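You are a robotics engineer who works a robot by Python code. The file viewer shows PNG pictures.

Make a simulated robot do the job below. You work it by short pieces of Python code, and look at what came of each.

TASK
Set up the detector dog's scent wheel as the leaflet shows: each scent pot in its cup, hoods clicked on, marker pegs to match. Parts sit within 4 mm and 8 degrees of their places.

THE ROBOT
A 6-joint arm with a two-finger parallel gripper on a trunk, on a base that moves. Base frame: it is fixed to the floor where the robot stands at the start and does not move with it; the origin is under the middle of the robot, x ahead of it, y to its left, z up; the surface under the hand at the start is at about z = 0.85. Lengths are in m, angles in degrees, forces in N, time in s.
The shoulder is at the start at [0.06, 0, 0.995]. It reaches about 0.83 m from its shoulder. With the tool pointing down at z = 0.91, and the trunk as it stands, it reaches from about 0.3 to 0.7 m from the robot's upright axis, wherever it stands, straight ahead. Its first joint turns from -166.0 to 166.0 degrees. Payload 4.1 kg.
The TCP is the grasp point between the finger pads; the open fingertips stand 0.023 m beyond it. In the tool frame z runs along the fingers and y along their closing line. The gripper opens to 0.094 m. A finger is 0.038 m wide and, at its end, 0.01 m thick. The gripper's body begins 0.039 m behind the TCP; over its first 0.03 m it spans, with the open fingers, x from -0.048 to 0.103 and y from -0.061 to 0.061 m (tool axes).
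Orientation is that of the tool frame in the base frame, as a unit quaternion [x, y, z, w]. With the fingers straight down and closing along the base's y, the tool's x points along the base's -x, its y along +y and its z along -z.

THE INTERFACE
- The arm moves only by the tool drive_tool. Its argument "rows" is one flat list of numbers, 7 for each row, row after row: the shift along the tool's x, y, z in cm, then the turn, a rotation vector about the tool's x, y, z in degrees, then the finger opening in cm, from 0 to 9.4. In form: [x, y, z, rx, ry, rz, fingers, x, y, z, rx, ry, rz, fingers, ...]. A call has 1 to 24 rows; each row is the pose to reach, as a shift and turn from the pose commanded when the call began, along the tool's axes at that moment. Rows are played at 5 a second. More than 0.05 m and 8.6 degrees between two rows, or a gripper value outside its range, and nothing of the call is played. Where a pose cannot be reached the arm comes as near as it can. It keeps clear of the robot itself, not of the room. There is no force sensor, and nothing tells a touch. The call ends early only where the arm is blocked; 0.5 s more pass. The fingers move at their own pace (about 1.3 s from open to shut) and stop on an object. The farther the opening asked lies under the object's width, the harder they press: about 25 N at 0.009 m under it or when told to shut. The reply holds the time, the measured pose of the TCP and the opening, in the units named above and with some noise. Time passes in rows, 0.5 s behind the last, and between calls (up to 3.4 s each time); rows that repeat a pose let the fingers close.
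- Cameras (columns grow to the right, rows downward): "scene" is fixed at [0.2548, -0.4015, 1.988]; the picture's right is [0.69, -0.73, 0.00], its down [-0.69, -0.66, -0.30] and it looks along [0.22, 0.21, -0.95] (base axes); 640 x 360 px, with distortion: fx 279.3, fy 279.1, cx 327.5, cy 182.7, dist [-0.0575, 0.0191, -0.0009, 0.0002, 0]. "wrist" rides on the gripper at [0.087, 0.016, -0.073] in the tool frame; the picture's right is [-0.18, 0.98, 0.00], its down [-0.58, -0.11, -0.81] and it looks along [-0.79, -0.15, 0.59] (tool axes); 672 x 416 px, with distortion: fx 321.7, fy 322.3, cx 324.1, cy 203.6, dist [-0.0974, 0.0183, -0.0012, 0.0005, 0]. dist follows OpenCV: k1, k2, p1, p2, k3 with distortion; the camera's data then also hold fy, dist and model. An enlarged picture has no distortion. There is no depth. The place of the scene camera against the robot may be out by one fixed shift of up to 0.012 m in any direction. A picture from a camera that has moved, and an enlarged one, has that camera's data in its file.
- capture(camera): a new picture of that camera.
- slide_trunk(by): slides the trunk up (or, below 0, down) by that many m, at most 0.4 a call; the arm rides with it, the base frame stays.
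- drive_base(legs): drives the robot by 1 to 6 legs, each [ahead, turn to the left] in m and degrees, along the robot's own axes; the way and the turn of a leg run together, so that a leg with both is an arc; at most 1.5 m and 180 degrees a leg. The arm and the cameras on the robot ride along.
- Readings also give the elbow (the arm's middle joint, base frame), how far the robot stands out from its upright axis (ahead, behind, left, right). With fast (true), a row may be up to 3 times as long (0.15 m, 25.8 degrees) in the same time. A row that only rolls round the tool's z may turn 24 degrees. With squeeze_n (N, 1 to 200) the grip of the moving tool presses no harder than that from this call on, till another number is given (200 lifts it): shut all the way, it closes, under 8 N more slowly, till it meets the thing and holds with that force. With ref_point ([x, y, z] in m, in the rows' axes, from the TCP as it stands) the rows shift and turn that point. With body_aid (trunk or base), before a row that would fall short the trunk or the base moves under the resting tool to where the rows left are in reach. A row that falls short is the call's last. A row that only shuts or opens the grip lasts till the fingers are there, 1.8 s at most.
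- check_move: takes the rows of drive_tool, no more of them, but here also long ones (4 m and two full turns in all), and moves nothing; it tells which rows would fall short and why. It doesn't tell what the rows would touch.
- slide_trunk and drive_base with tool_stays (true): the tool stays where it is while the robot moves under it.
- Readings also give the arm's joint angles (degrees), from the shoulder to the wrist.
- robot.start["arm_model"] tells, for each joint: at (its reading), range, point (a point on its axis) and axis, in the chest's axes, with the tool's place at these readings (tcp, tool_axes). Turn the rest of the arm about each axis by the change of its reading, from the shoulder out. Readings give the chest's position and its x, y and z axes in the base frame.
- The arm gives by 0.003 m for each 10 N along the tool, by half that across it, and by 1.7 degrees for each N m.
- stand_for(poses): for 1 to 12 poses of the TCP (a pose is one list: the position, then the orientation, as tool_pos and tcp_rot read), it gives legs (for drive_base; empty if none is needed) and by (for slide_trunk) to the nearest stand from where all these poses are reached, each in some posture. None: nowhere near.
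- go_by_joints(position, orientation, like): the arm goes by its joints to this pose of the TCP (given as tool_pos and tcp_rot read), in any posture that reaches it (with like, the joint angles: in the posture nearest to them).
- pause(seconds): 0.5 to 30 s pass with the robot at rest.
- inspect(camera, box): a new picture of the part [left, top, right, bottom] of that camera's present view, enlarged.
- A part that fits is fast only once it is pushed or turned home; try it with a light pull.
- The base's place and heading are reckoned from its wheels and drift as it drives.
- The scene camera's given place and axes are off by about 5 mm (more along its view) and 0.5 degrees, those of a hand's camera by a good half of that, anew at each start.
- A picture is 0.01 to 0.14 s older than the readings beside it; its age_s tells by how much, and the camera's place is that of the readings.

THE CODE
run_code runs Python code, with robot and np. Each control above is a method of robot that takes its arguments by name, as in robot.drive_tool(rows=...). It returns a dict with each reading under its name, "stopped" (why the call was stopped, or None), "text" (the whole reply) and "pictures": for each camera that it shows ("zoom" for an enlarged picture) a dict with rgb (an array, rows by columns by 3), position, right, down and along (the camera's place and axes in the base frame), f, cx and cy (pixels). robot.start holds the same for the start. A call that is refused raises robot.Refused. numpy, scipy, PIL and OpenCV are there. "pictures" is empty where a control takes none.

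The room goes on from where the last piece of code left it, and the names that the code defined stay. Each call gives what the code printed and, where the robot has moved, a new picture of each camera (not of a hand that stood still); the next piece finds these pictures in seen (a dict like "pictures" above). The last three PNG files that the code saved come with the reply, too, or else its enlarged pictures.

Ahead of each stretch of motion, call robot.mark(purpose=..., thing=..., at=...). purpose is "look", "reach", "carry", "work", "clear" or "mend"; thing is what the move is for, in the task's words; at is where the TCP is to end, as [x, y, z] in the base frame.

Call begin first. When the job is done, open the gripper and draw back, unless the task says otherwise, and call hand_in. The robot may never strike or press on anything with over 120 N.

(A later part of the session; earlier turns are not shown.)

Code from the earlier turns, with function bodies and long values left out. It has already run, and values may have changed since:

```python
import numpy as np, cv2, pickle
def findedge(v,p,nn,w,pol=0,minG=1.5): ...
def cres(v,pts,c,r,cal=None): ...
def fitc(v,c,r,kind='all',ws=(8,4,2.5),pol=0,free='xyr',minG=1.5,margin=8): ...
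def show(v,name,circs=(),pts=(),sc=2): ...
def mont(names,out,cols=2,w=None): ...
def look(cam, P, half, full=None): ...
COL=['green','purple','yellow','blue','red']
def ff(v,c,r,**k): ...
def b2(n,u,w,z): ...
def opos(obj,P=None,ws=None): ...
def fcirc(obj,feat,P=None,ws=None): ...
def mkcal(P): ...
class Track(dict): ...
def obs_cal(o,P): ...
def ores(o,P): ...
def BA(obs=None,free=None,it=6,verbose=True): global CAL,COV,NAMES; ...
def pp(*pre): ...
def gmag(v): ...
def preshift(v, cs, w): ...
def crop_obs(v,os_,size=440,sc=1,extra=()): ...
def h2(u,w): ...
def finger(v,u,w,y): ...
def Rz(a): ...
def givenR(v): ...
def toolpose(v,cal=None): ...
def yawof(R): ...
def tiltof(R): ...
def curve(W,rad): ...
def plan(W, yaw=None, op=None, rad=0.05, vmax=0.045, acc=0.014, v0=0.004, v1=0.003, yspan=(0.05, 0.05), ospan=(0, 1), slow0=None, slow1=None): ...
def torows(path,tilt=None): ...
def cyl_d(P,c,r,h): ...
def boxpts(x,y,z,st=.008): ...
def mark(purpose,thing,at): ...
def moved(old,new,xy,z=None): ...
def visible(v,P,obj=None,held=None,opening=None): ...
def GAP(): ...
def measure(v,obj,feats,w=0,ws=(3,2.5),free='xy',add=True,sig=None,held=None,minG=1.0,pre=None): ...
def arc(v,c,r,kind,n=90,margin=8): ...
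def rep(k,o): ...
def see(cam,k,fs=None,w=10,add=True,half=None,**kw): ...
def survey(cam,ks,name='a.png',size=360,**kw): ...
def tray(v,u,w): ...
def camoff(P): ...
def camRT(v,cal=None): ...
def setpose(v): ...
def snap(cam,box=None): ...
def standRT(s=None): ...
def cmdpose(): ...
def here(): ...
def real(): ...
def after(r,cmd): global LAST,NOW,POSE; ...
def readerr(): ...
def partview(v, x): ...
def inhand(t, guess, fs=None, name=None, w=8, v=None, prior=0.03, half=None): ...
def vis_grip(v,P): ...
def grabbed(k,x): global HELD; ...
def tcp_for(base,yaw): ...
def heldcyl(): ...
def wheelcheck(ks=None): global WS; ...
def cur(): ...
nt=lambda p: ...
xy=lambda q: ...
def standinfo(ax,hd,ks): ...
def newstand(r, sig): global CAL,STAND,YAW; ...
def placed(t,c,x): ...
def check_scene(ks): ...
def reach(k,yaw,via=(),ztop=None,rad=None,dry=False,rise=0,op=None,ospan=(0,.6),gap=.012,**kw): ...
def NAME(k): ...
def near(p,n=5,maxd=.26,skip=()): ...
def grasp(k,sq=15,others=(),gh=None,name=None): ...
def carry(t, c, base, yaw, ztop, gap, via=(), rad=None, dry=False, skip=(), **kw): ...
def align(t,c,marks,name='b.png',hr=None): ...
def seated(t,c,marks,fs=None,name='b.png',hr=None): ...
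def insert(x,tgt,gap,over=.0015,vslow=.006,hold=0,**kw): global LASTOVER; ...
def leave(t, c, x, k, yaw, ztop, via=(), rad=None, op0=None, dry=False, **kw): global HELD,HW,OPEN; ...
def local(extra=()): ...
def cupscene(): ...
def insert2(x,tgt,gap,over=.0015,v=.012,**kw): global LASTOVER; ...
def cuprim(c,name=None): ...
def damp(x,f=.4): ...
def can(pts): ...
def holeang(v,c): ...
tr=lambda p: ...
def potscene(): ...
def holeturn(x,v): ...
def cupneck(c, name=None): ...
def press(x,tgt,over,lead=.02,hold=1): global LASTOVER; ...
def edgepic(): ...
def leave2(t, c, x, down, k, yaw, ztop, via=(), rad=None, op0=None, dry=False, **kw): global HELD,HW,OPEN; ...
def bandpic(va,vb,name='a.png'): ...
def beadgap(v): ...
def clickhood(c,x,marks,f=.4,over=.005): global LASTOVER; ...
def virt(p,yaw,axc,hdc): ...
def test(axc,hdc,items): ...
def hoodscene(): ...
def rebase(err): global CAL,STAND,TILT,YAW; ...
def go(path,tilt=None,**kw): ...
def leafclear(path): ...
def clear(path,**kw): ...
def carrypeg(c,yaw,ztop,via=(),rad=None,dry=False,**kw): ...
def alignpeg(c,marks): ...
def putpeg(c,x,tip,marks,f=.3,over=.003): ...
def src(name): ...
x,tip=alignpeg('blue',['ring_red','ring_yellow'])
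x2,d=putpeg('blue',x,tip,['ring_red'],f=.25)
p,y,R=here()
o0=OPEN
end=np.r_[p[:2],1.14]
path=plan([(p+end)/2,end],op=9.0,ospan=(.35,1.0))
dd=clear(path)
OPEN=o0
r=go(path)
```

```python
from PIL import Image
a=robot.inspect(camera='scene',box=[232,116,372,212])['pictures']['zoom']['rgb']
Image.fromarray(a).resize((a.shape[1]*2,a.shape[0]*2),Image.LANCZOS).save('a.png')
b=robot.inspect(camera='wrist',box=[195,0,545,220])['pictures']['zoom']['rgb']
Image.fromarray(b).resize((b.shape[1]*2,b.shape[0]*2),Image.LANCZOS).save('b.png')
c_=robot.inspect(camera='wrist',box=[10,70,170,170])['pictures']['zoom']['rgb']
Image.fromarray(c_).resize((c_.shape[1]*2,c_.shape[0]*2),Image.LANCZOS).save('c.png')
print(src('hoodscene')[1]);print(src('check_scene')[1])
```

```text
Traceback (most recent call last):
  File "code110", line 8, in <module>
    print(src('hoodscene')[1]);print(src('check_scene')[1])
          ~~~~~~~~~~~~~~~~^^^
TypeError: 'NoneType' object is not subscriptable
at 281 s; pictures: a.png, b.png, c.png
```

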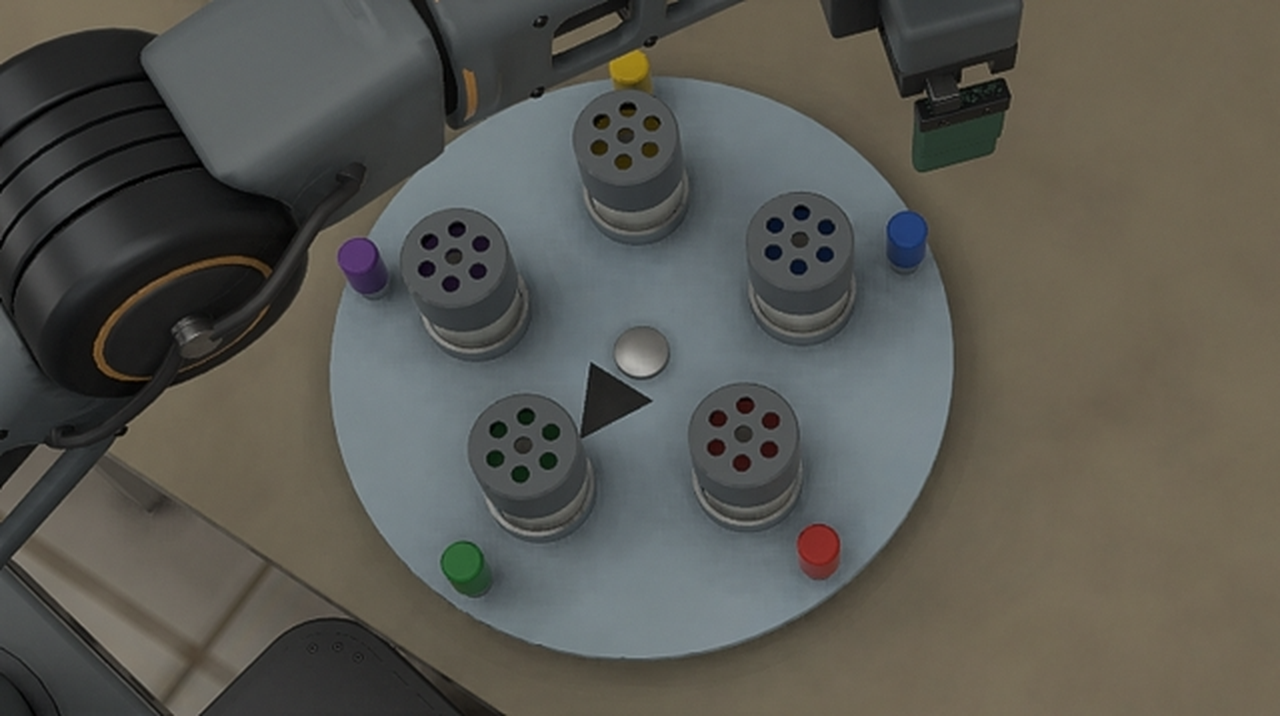

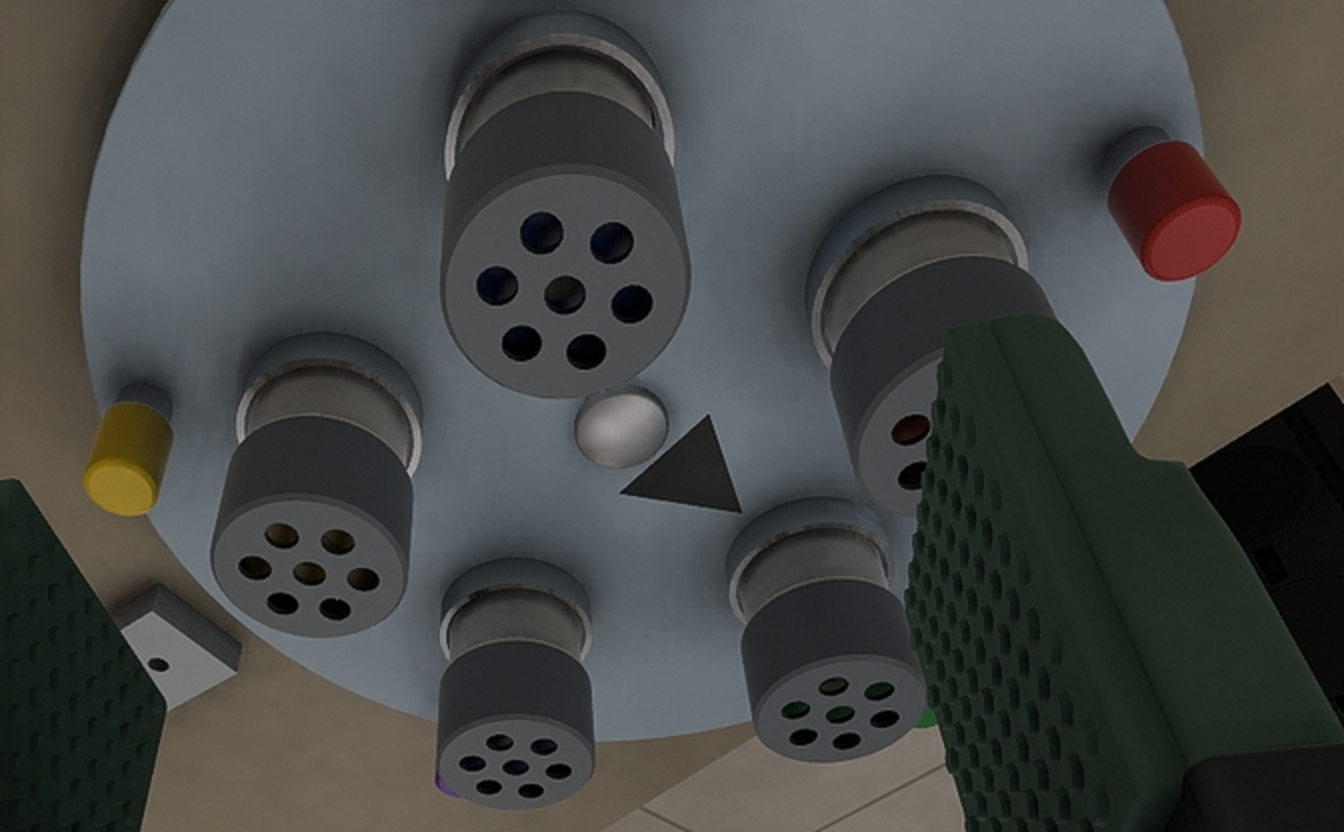

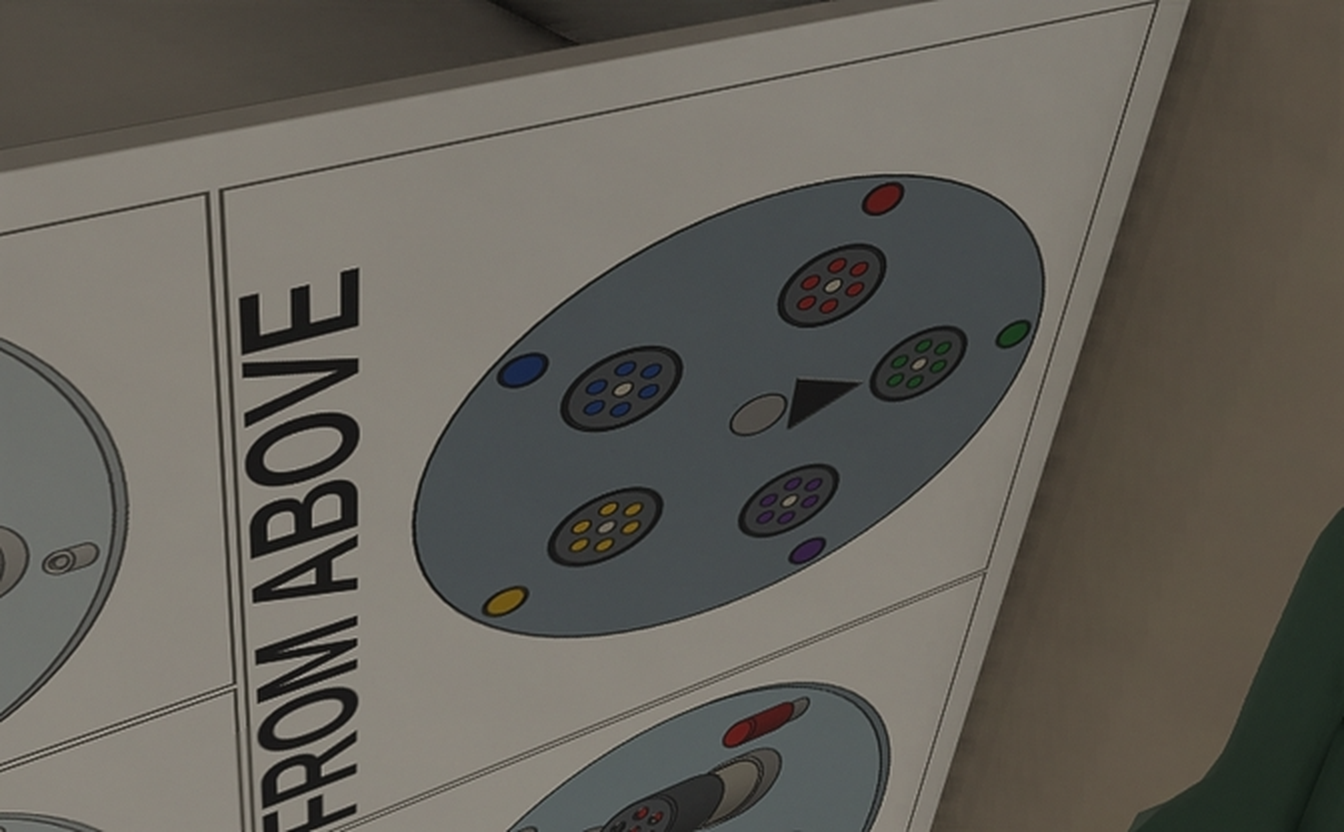

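```python
for f in (lambda:hoodscene(), lambda:check_scene(['peg_%s_w'%c for c in COL]), lambda:survey('wrist',['peg_red_w','peg_yellow_w','hood_blue_w','hood_yellow_w','hood_purple_w','hood_green_w','ring_blue','ring_yellow','ring_purple','ring_red'],w=14,name='c.png')):
    try: f()
    except Exception as e: print('ERR',repr(e))
for c in COL: print(c,'peg-socket',np.round((opos('peg_%s_w'%c)-opos('sock_'+c))*1000,1),'hood-ring',np.round((opos('hood_%s_w'%c)-opos('ring_'+c))*1000,1))
```

```text
green hood off ring [ 0.65 -0.16] 3 holes 40.8
purple hood off ring [0.09 0.72] 3 holes 41.0
yellow hood off ring [0.61 0.02] 3 holes 41.0
blue hood off ring [0.21 0.44] 3 holes 41.0
red hood off ring [1.15 0.11] 3 holes 41.0
peg_green_w top[-0.25 -0.16 n60/60 e0.17] bot[-0.15 0.04 n46/60 e0.40]
peg_purple_w top[0.03 -0.42 n60/60 e0.25] bot[0.16 -0.11 n51/60 e0.34]
peg_yellow_w not seen
peg_blue_w top[0.21 -0.02 n60/60 e0.17] bot[0.55 0.17 n55/60 e0.30]
peg_red_w top[-0.18 0.27 n60/60 e0.18] bot[-0.16 0.29 n49/60 e0.22]
peg_red_w top[-2.17 -1.16 n49/60 e0.34] bot[-1.81 -1.27 n53/60 e0.25]
peg_yellow_w top[-0.42 -0.15 n59/60 e0.24] bot[-0.42 -0.36 n56/60 e0.24]
hood_blue_w hole[-0.51 -0.18 n120/120 e0.34] sh[-0.32 -0.25 n47/60 e0.23] bot[-0.38 -0.44 n54/60 e0.25]
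hood_yellow_w hole[-0.91 0.07 n120/120 e0.25] sh[-0.77 -0.03 n53/60 e0.17] bot[-0.80 -0.28 n59/60 e0.16]
hood_purple_w hole[-1.78 0.24 n120/120 e0.18] sh[-1.50 0.13 n54/60 e0.17] bot[-1.42 -0.19 n60/60 e0.19]
hood_green_w hole[-2.27 -0.23 n120/120 e0.24] sh[-1.93 -0.21 n44/48 e0.11] bot[-1.80 -0.46 n53/53 e0.14]
ring_blue top_out[-0.28 -0.73 n54/61 e0.41] low_out[-0.44 -0.90 n28/33 e0.41]
ring_yellow top_out[-0.47 -0.43 n57/64 e0.35] low_out[-0.63 -0.58 n39/60 e0.39]
ring_purple top_in[-1.11 -0.35 n20/20 e0.11] top_out[-1.09 -0.43 n60/66 e0.34] low_out[-1.02 -0.53 n49/60 e0.33]
ring_red top_out[-0.88 -1.06 n55/64 e0.36] low_out[-0.83 -1.12 n38/60 e0.39]
green peg-socket [-0.   0.4 14. ] hood-ring [ 0.7 -0.2 41.8]
purple peg-socket [-0.2  0.6 14.4] hood-ring [ 0.1  0.7 41.8]
yellow peg-socket [-0.1  0.1 14.1] hood-ring [ 0.6  0.  41.8]
blue peg-socket [ 0.3  0.1 13.9] hood-ring [ 0.2  0.4 41.8]
red peg-socket [ 0.2 -0.8 14.2] hood-ring [ 1.1  0.1 41.8]
at 281 s; pictures: c.png
```

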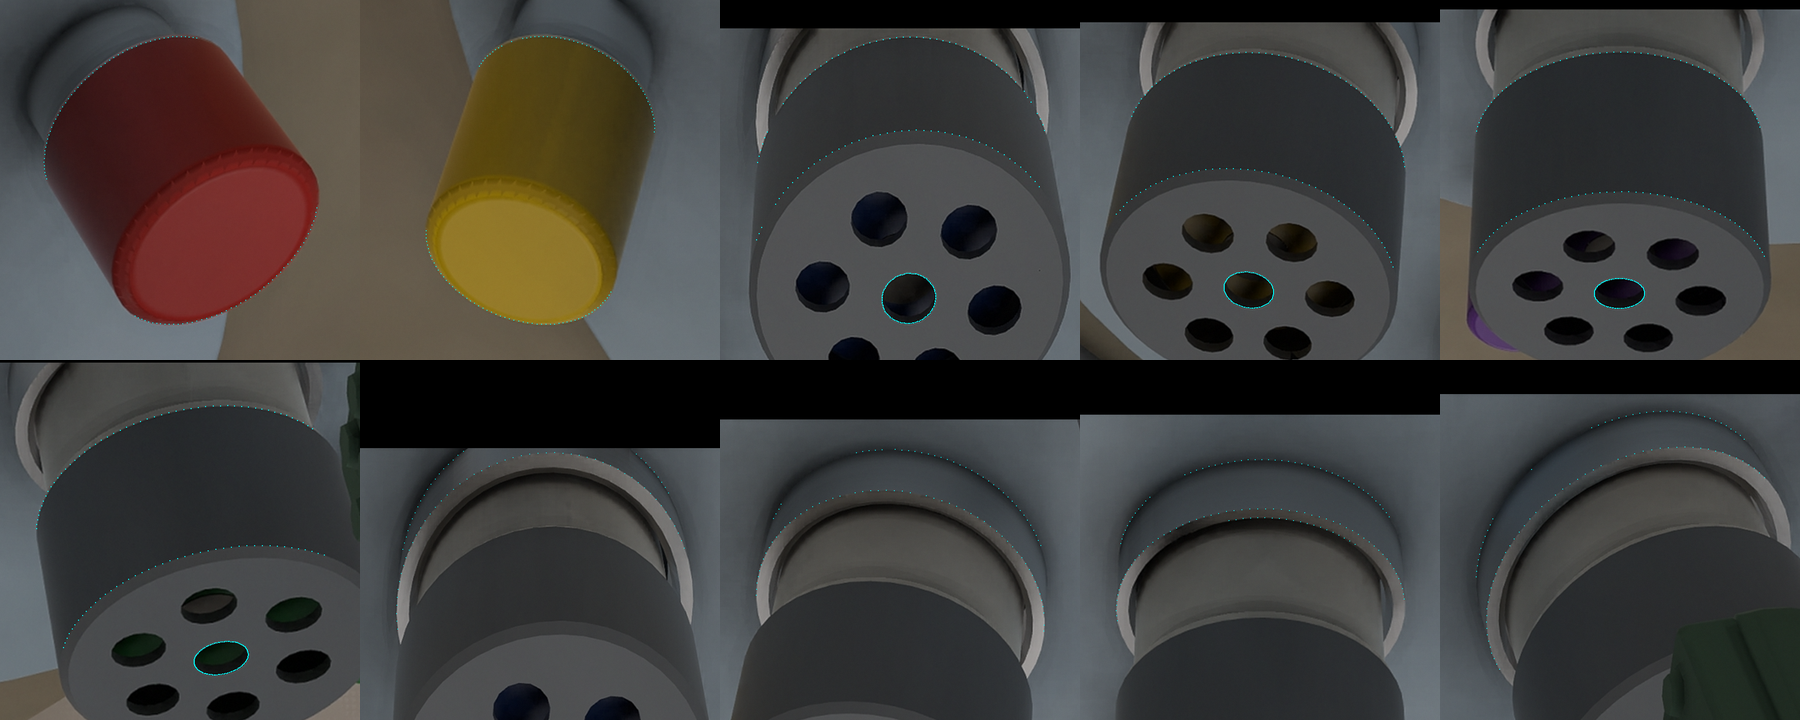

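```python
s0=robot.start['pictures']['scene']['rgb'];s1=robot.capture(camera='scene')['pictures']['scene']['rgb']
dif=np.clip(np.abs(s0.astype(int)-s1.astype(int))*3,0,255).astype(np.uint8)
im=np.vstack([np.hstack([s0,s1]),np.hstack([dif,np.zeros_like(dif)])])
Image.fromarray(im).save('a.png')
```

```text
at 281 s; pictures: a.png
```

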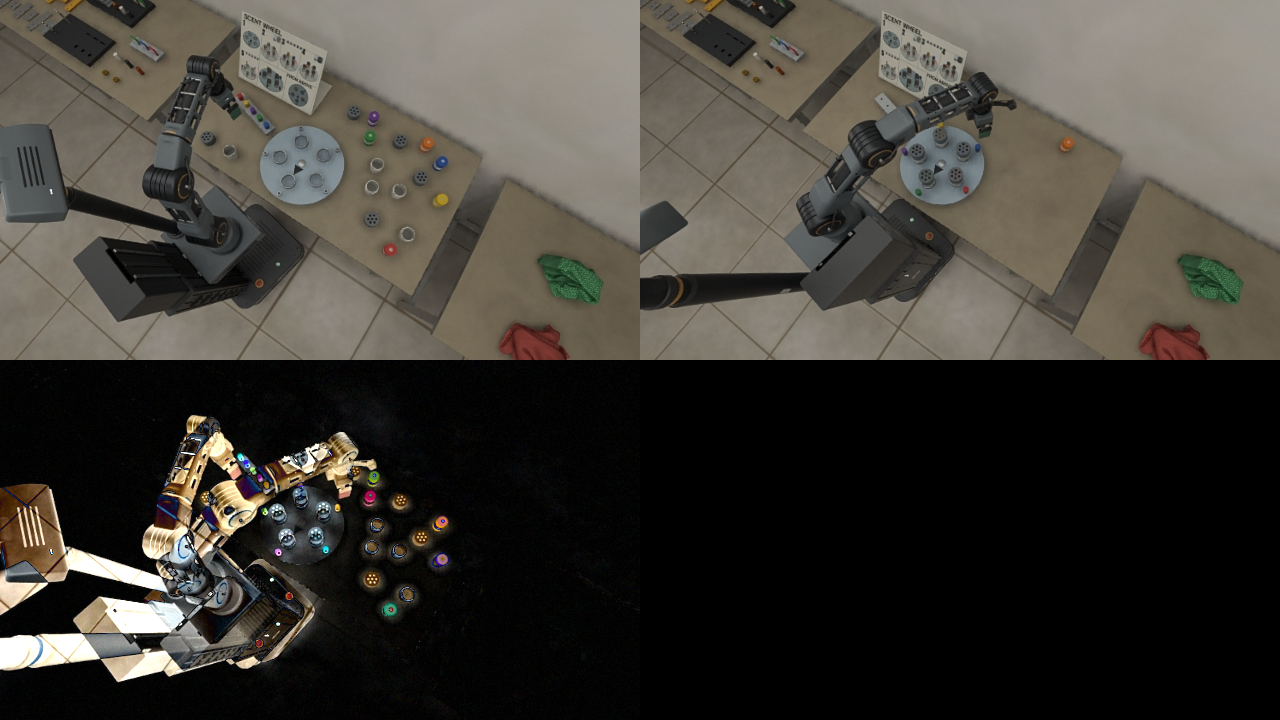

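Request:
hand_in()

```text
Handed in.
```

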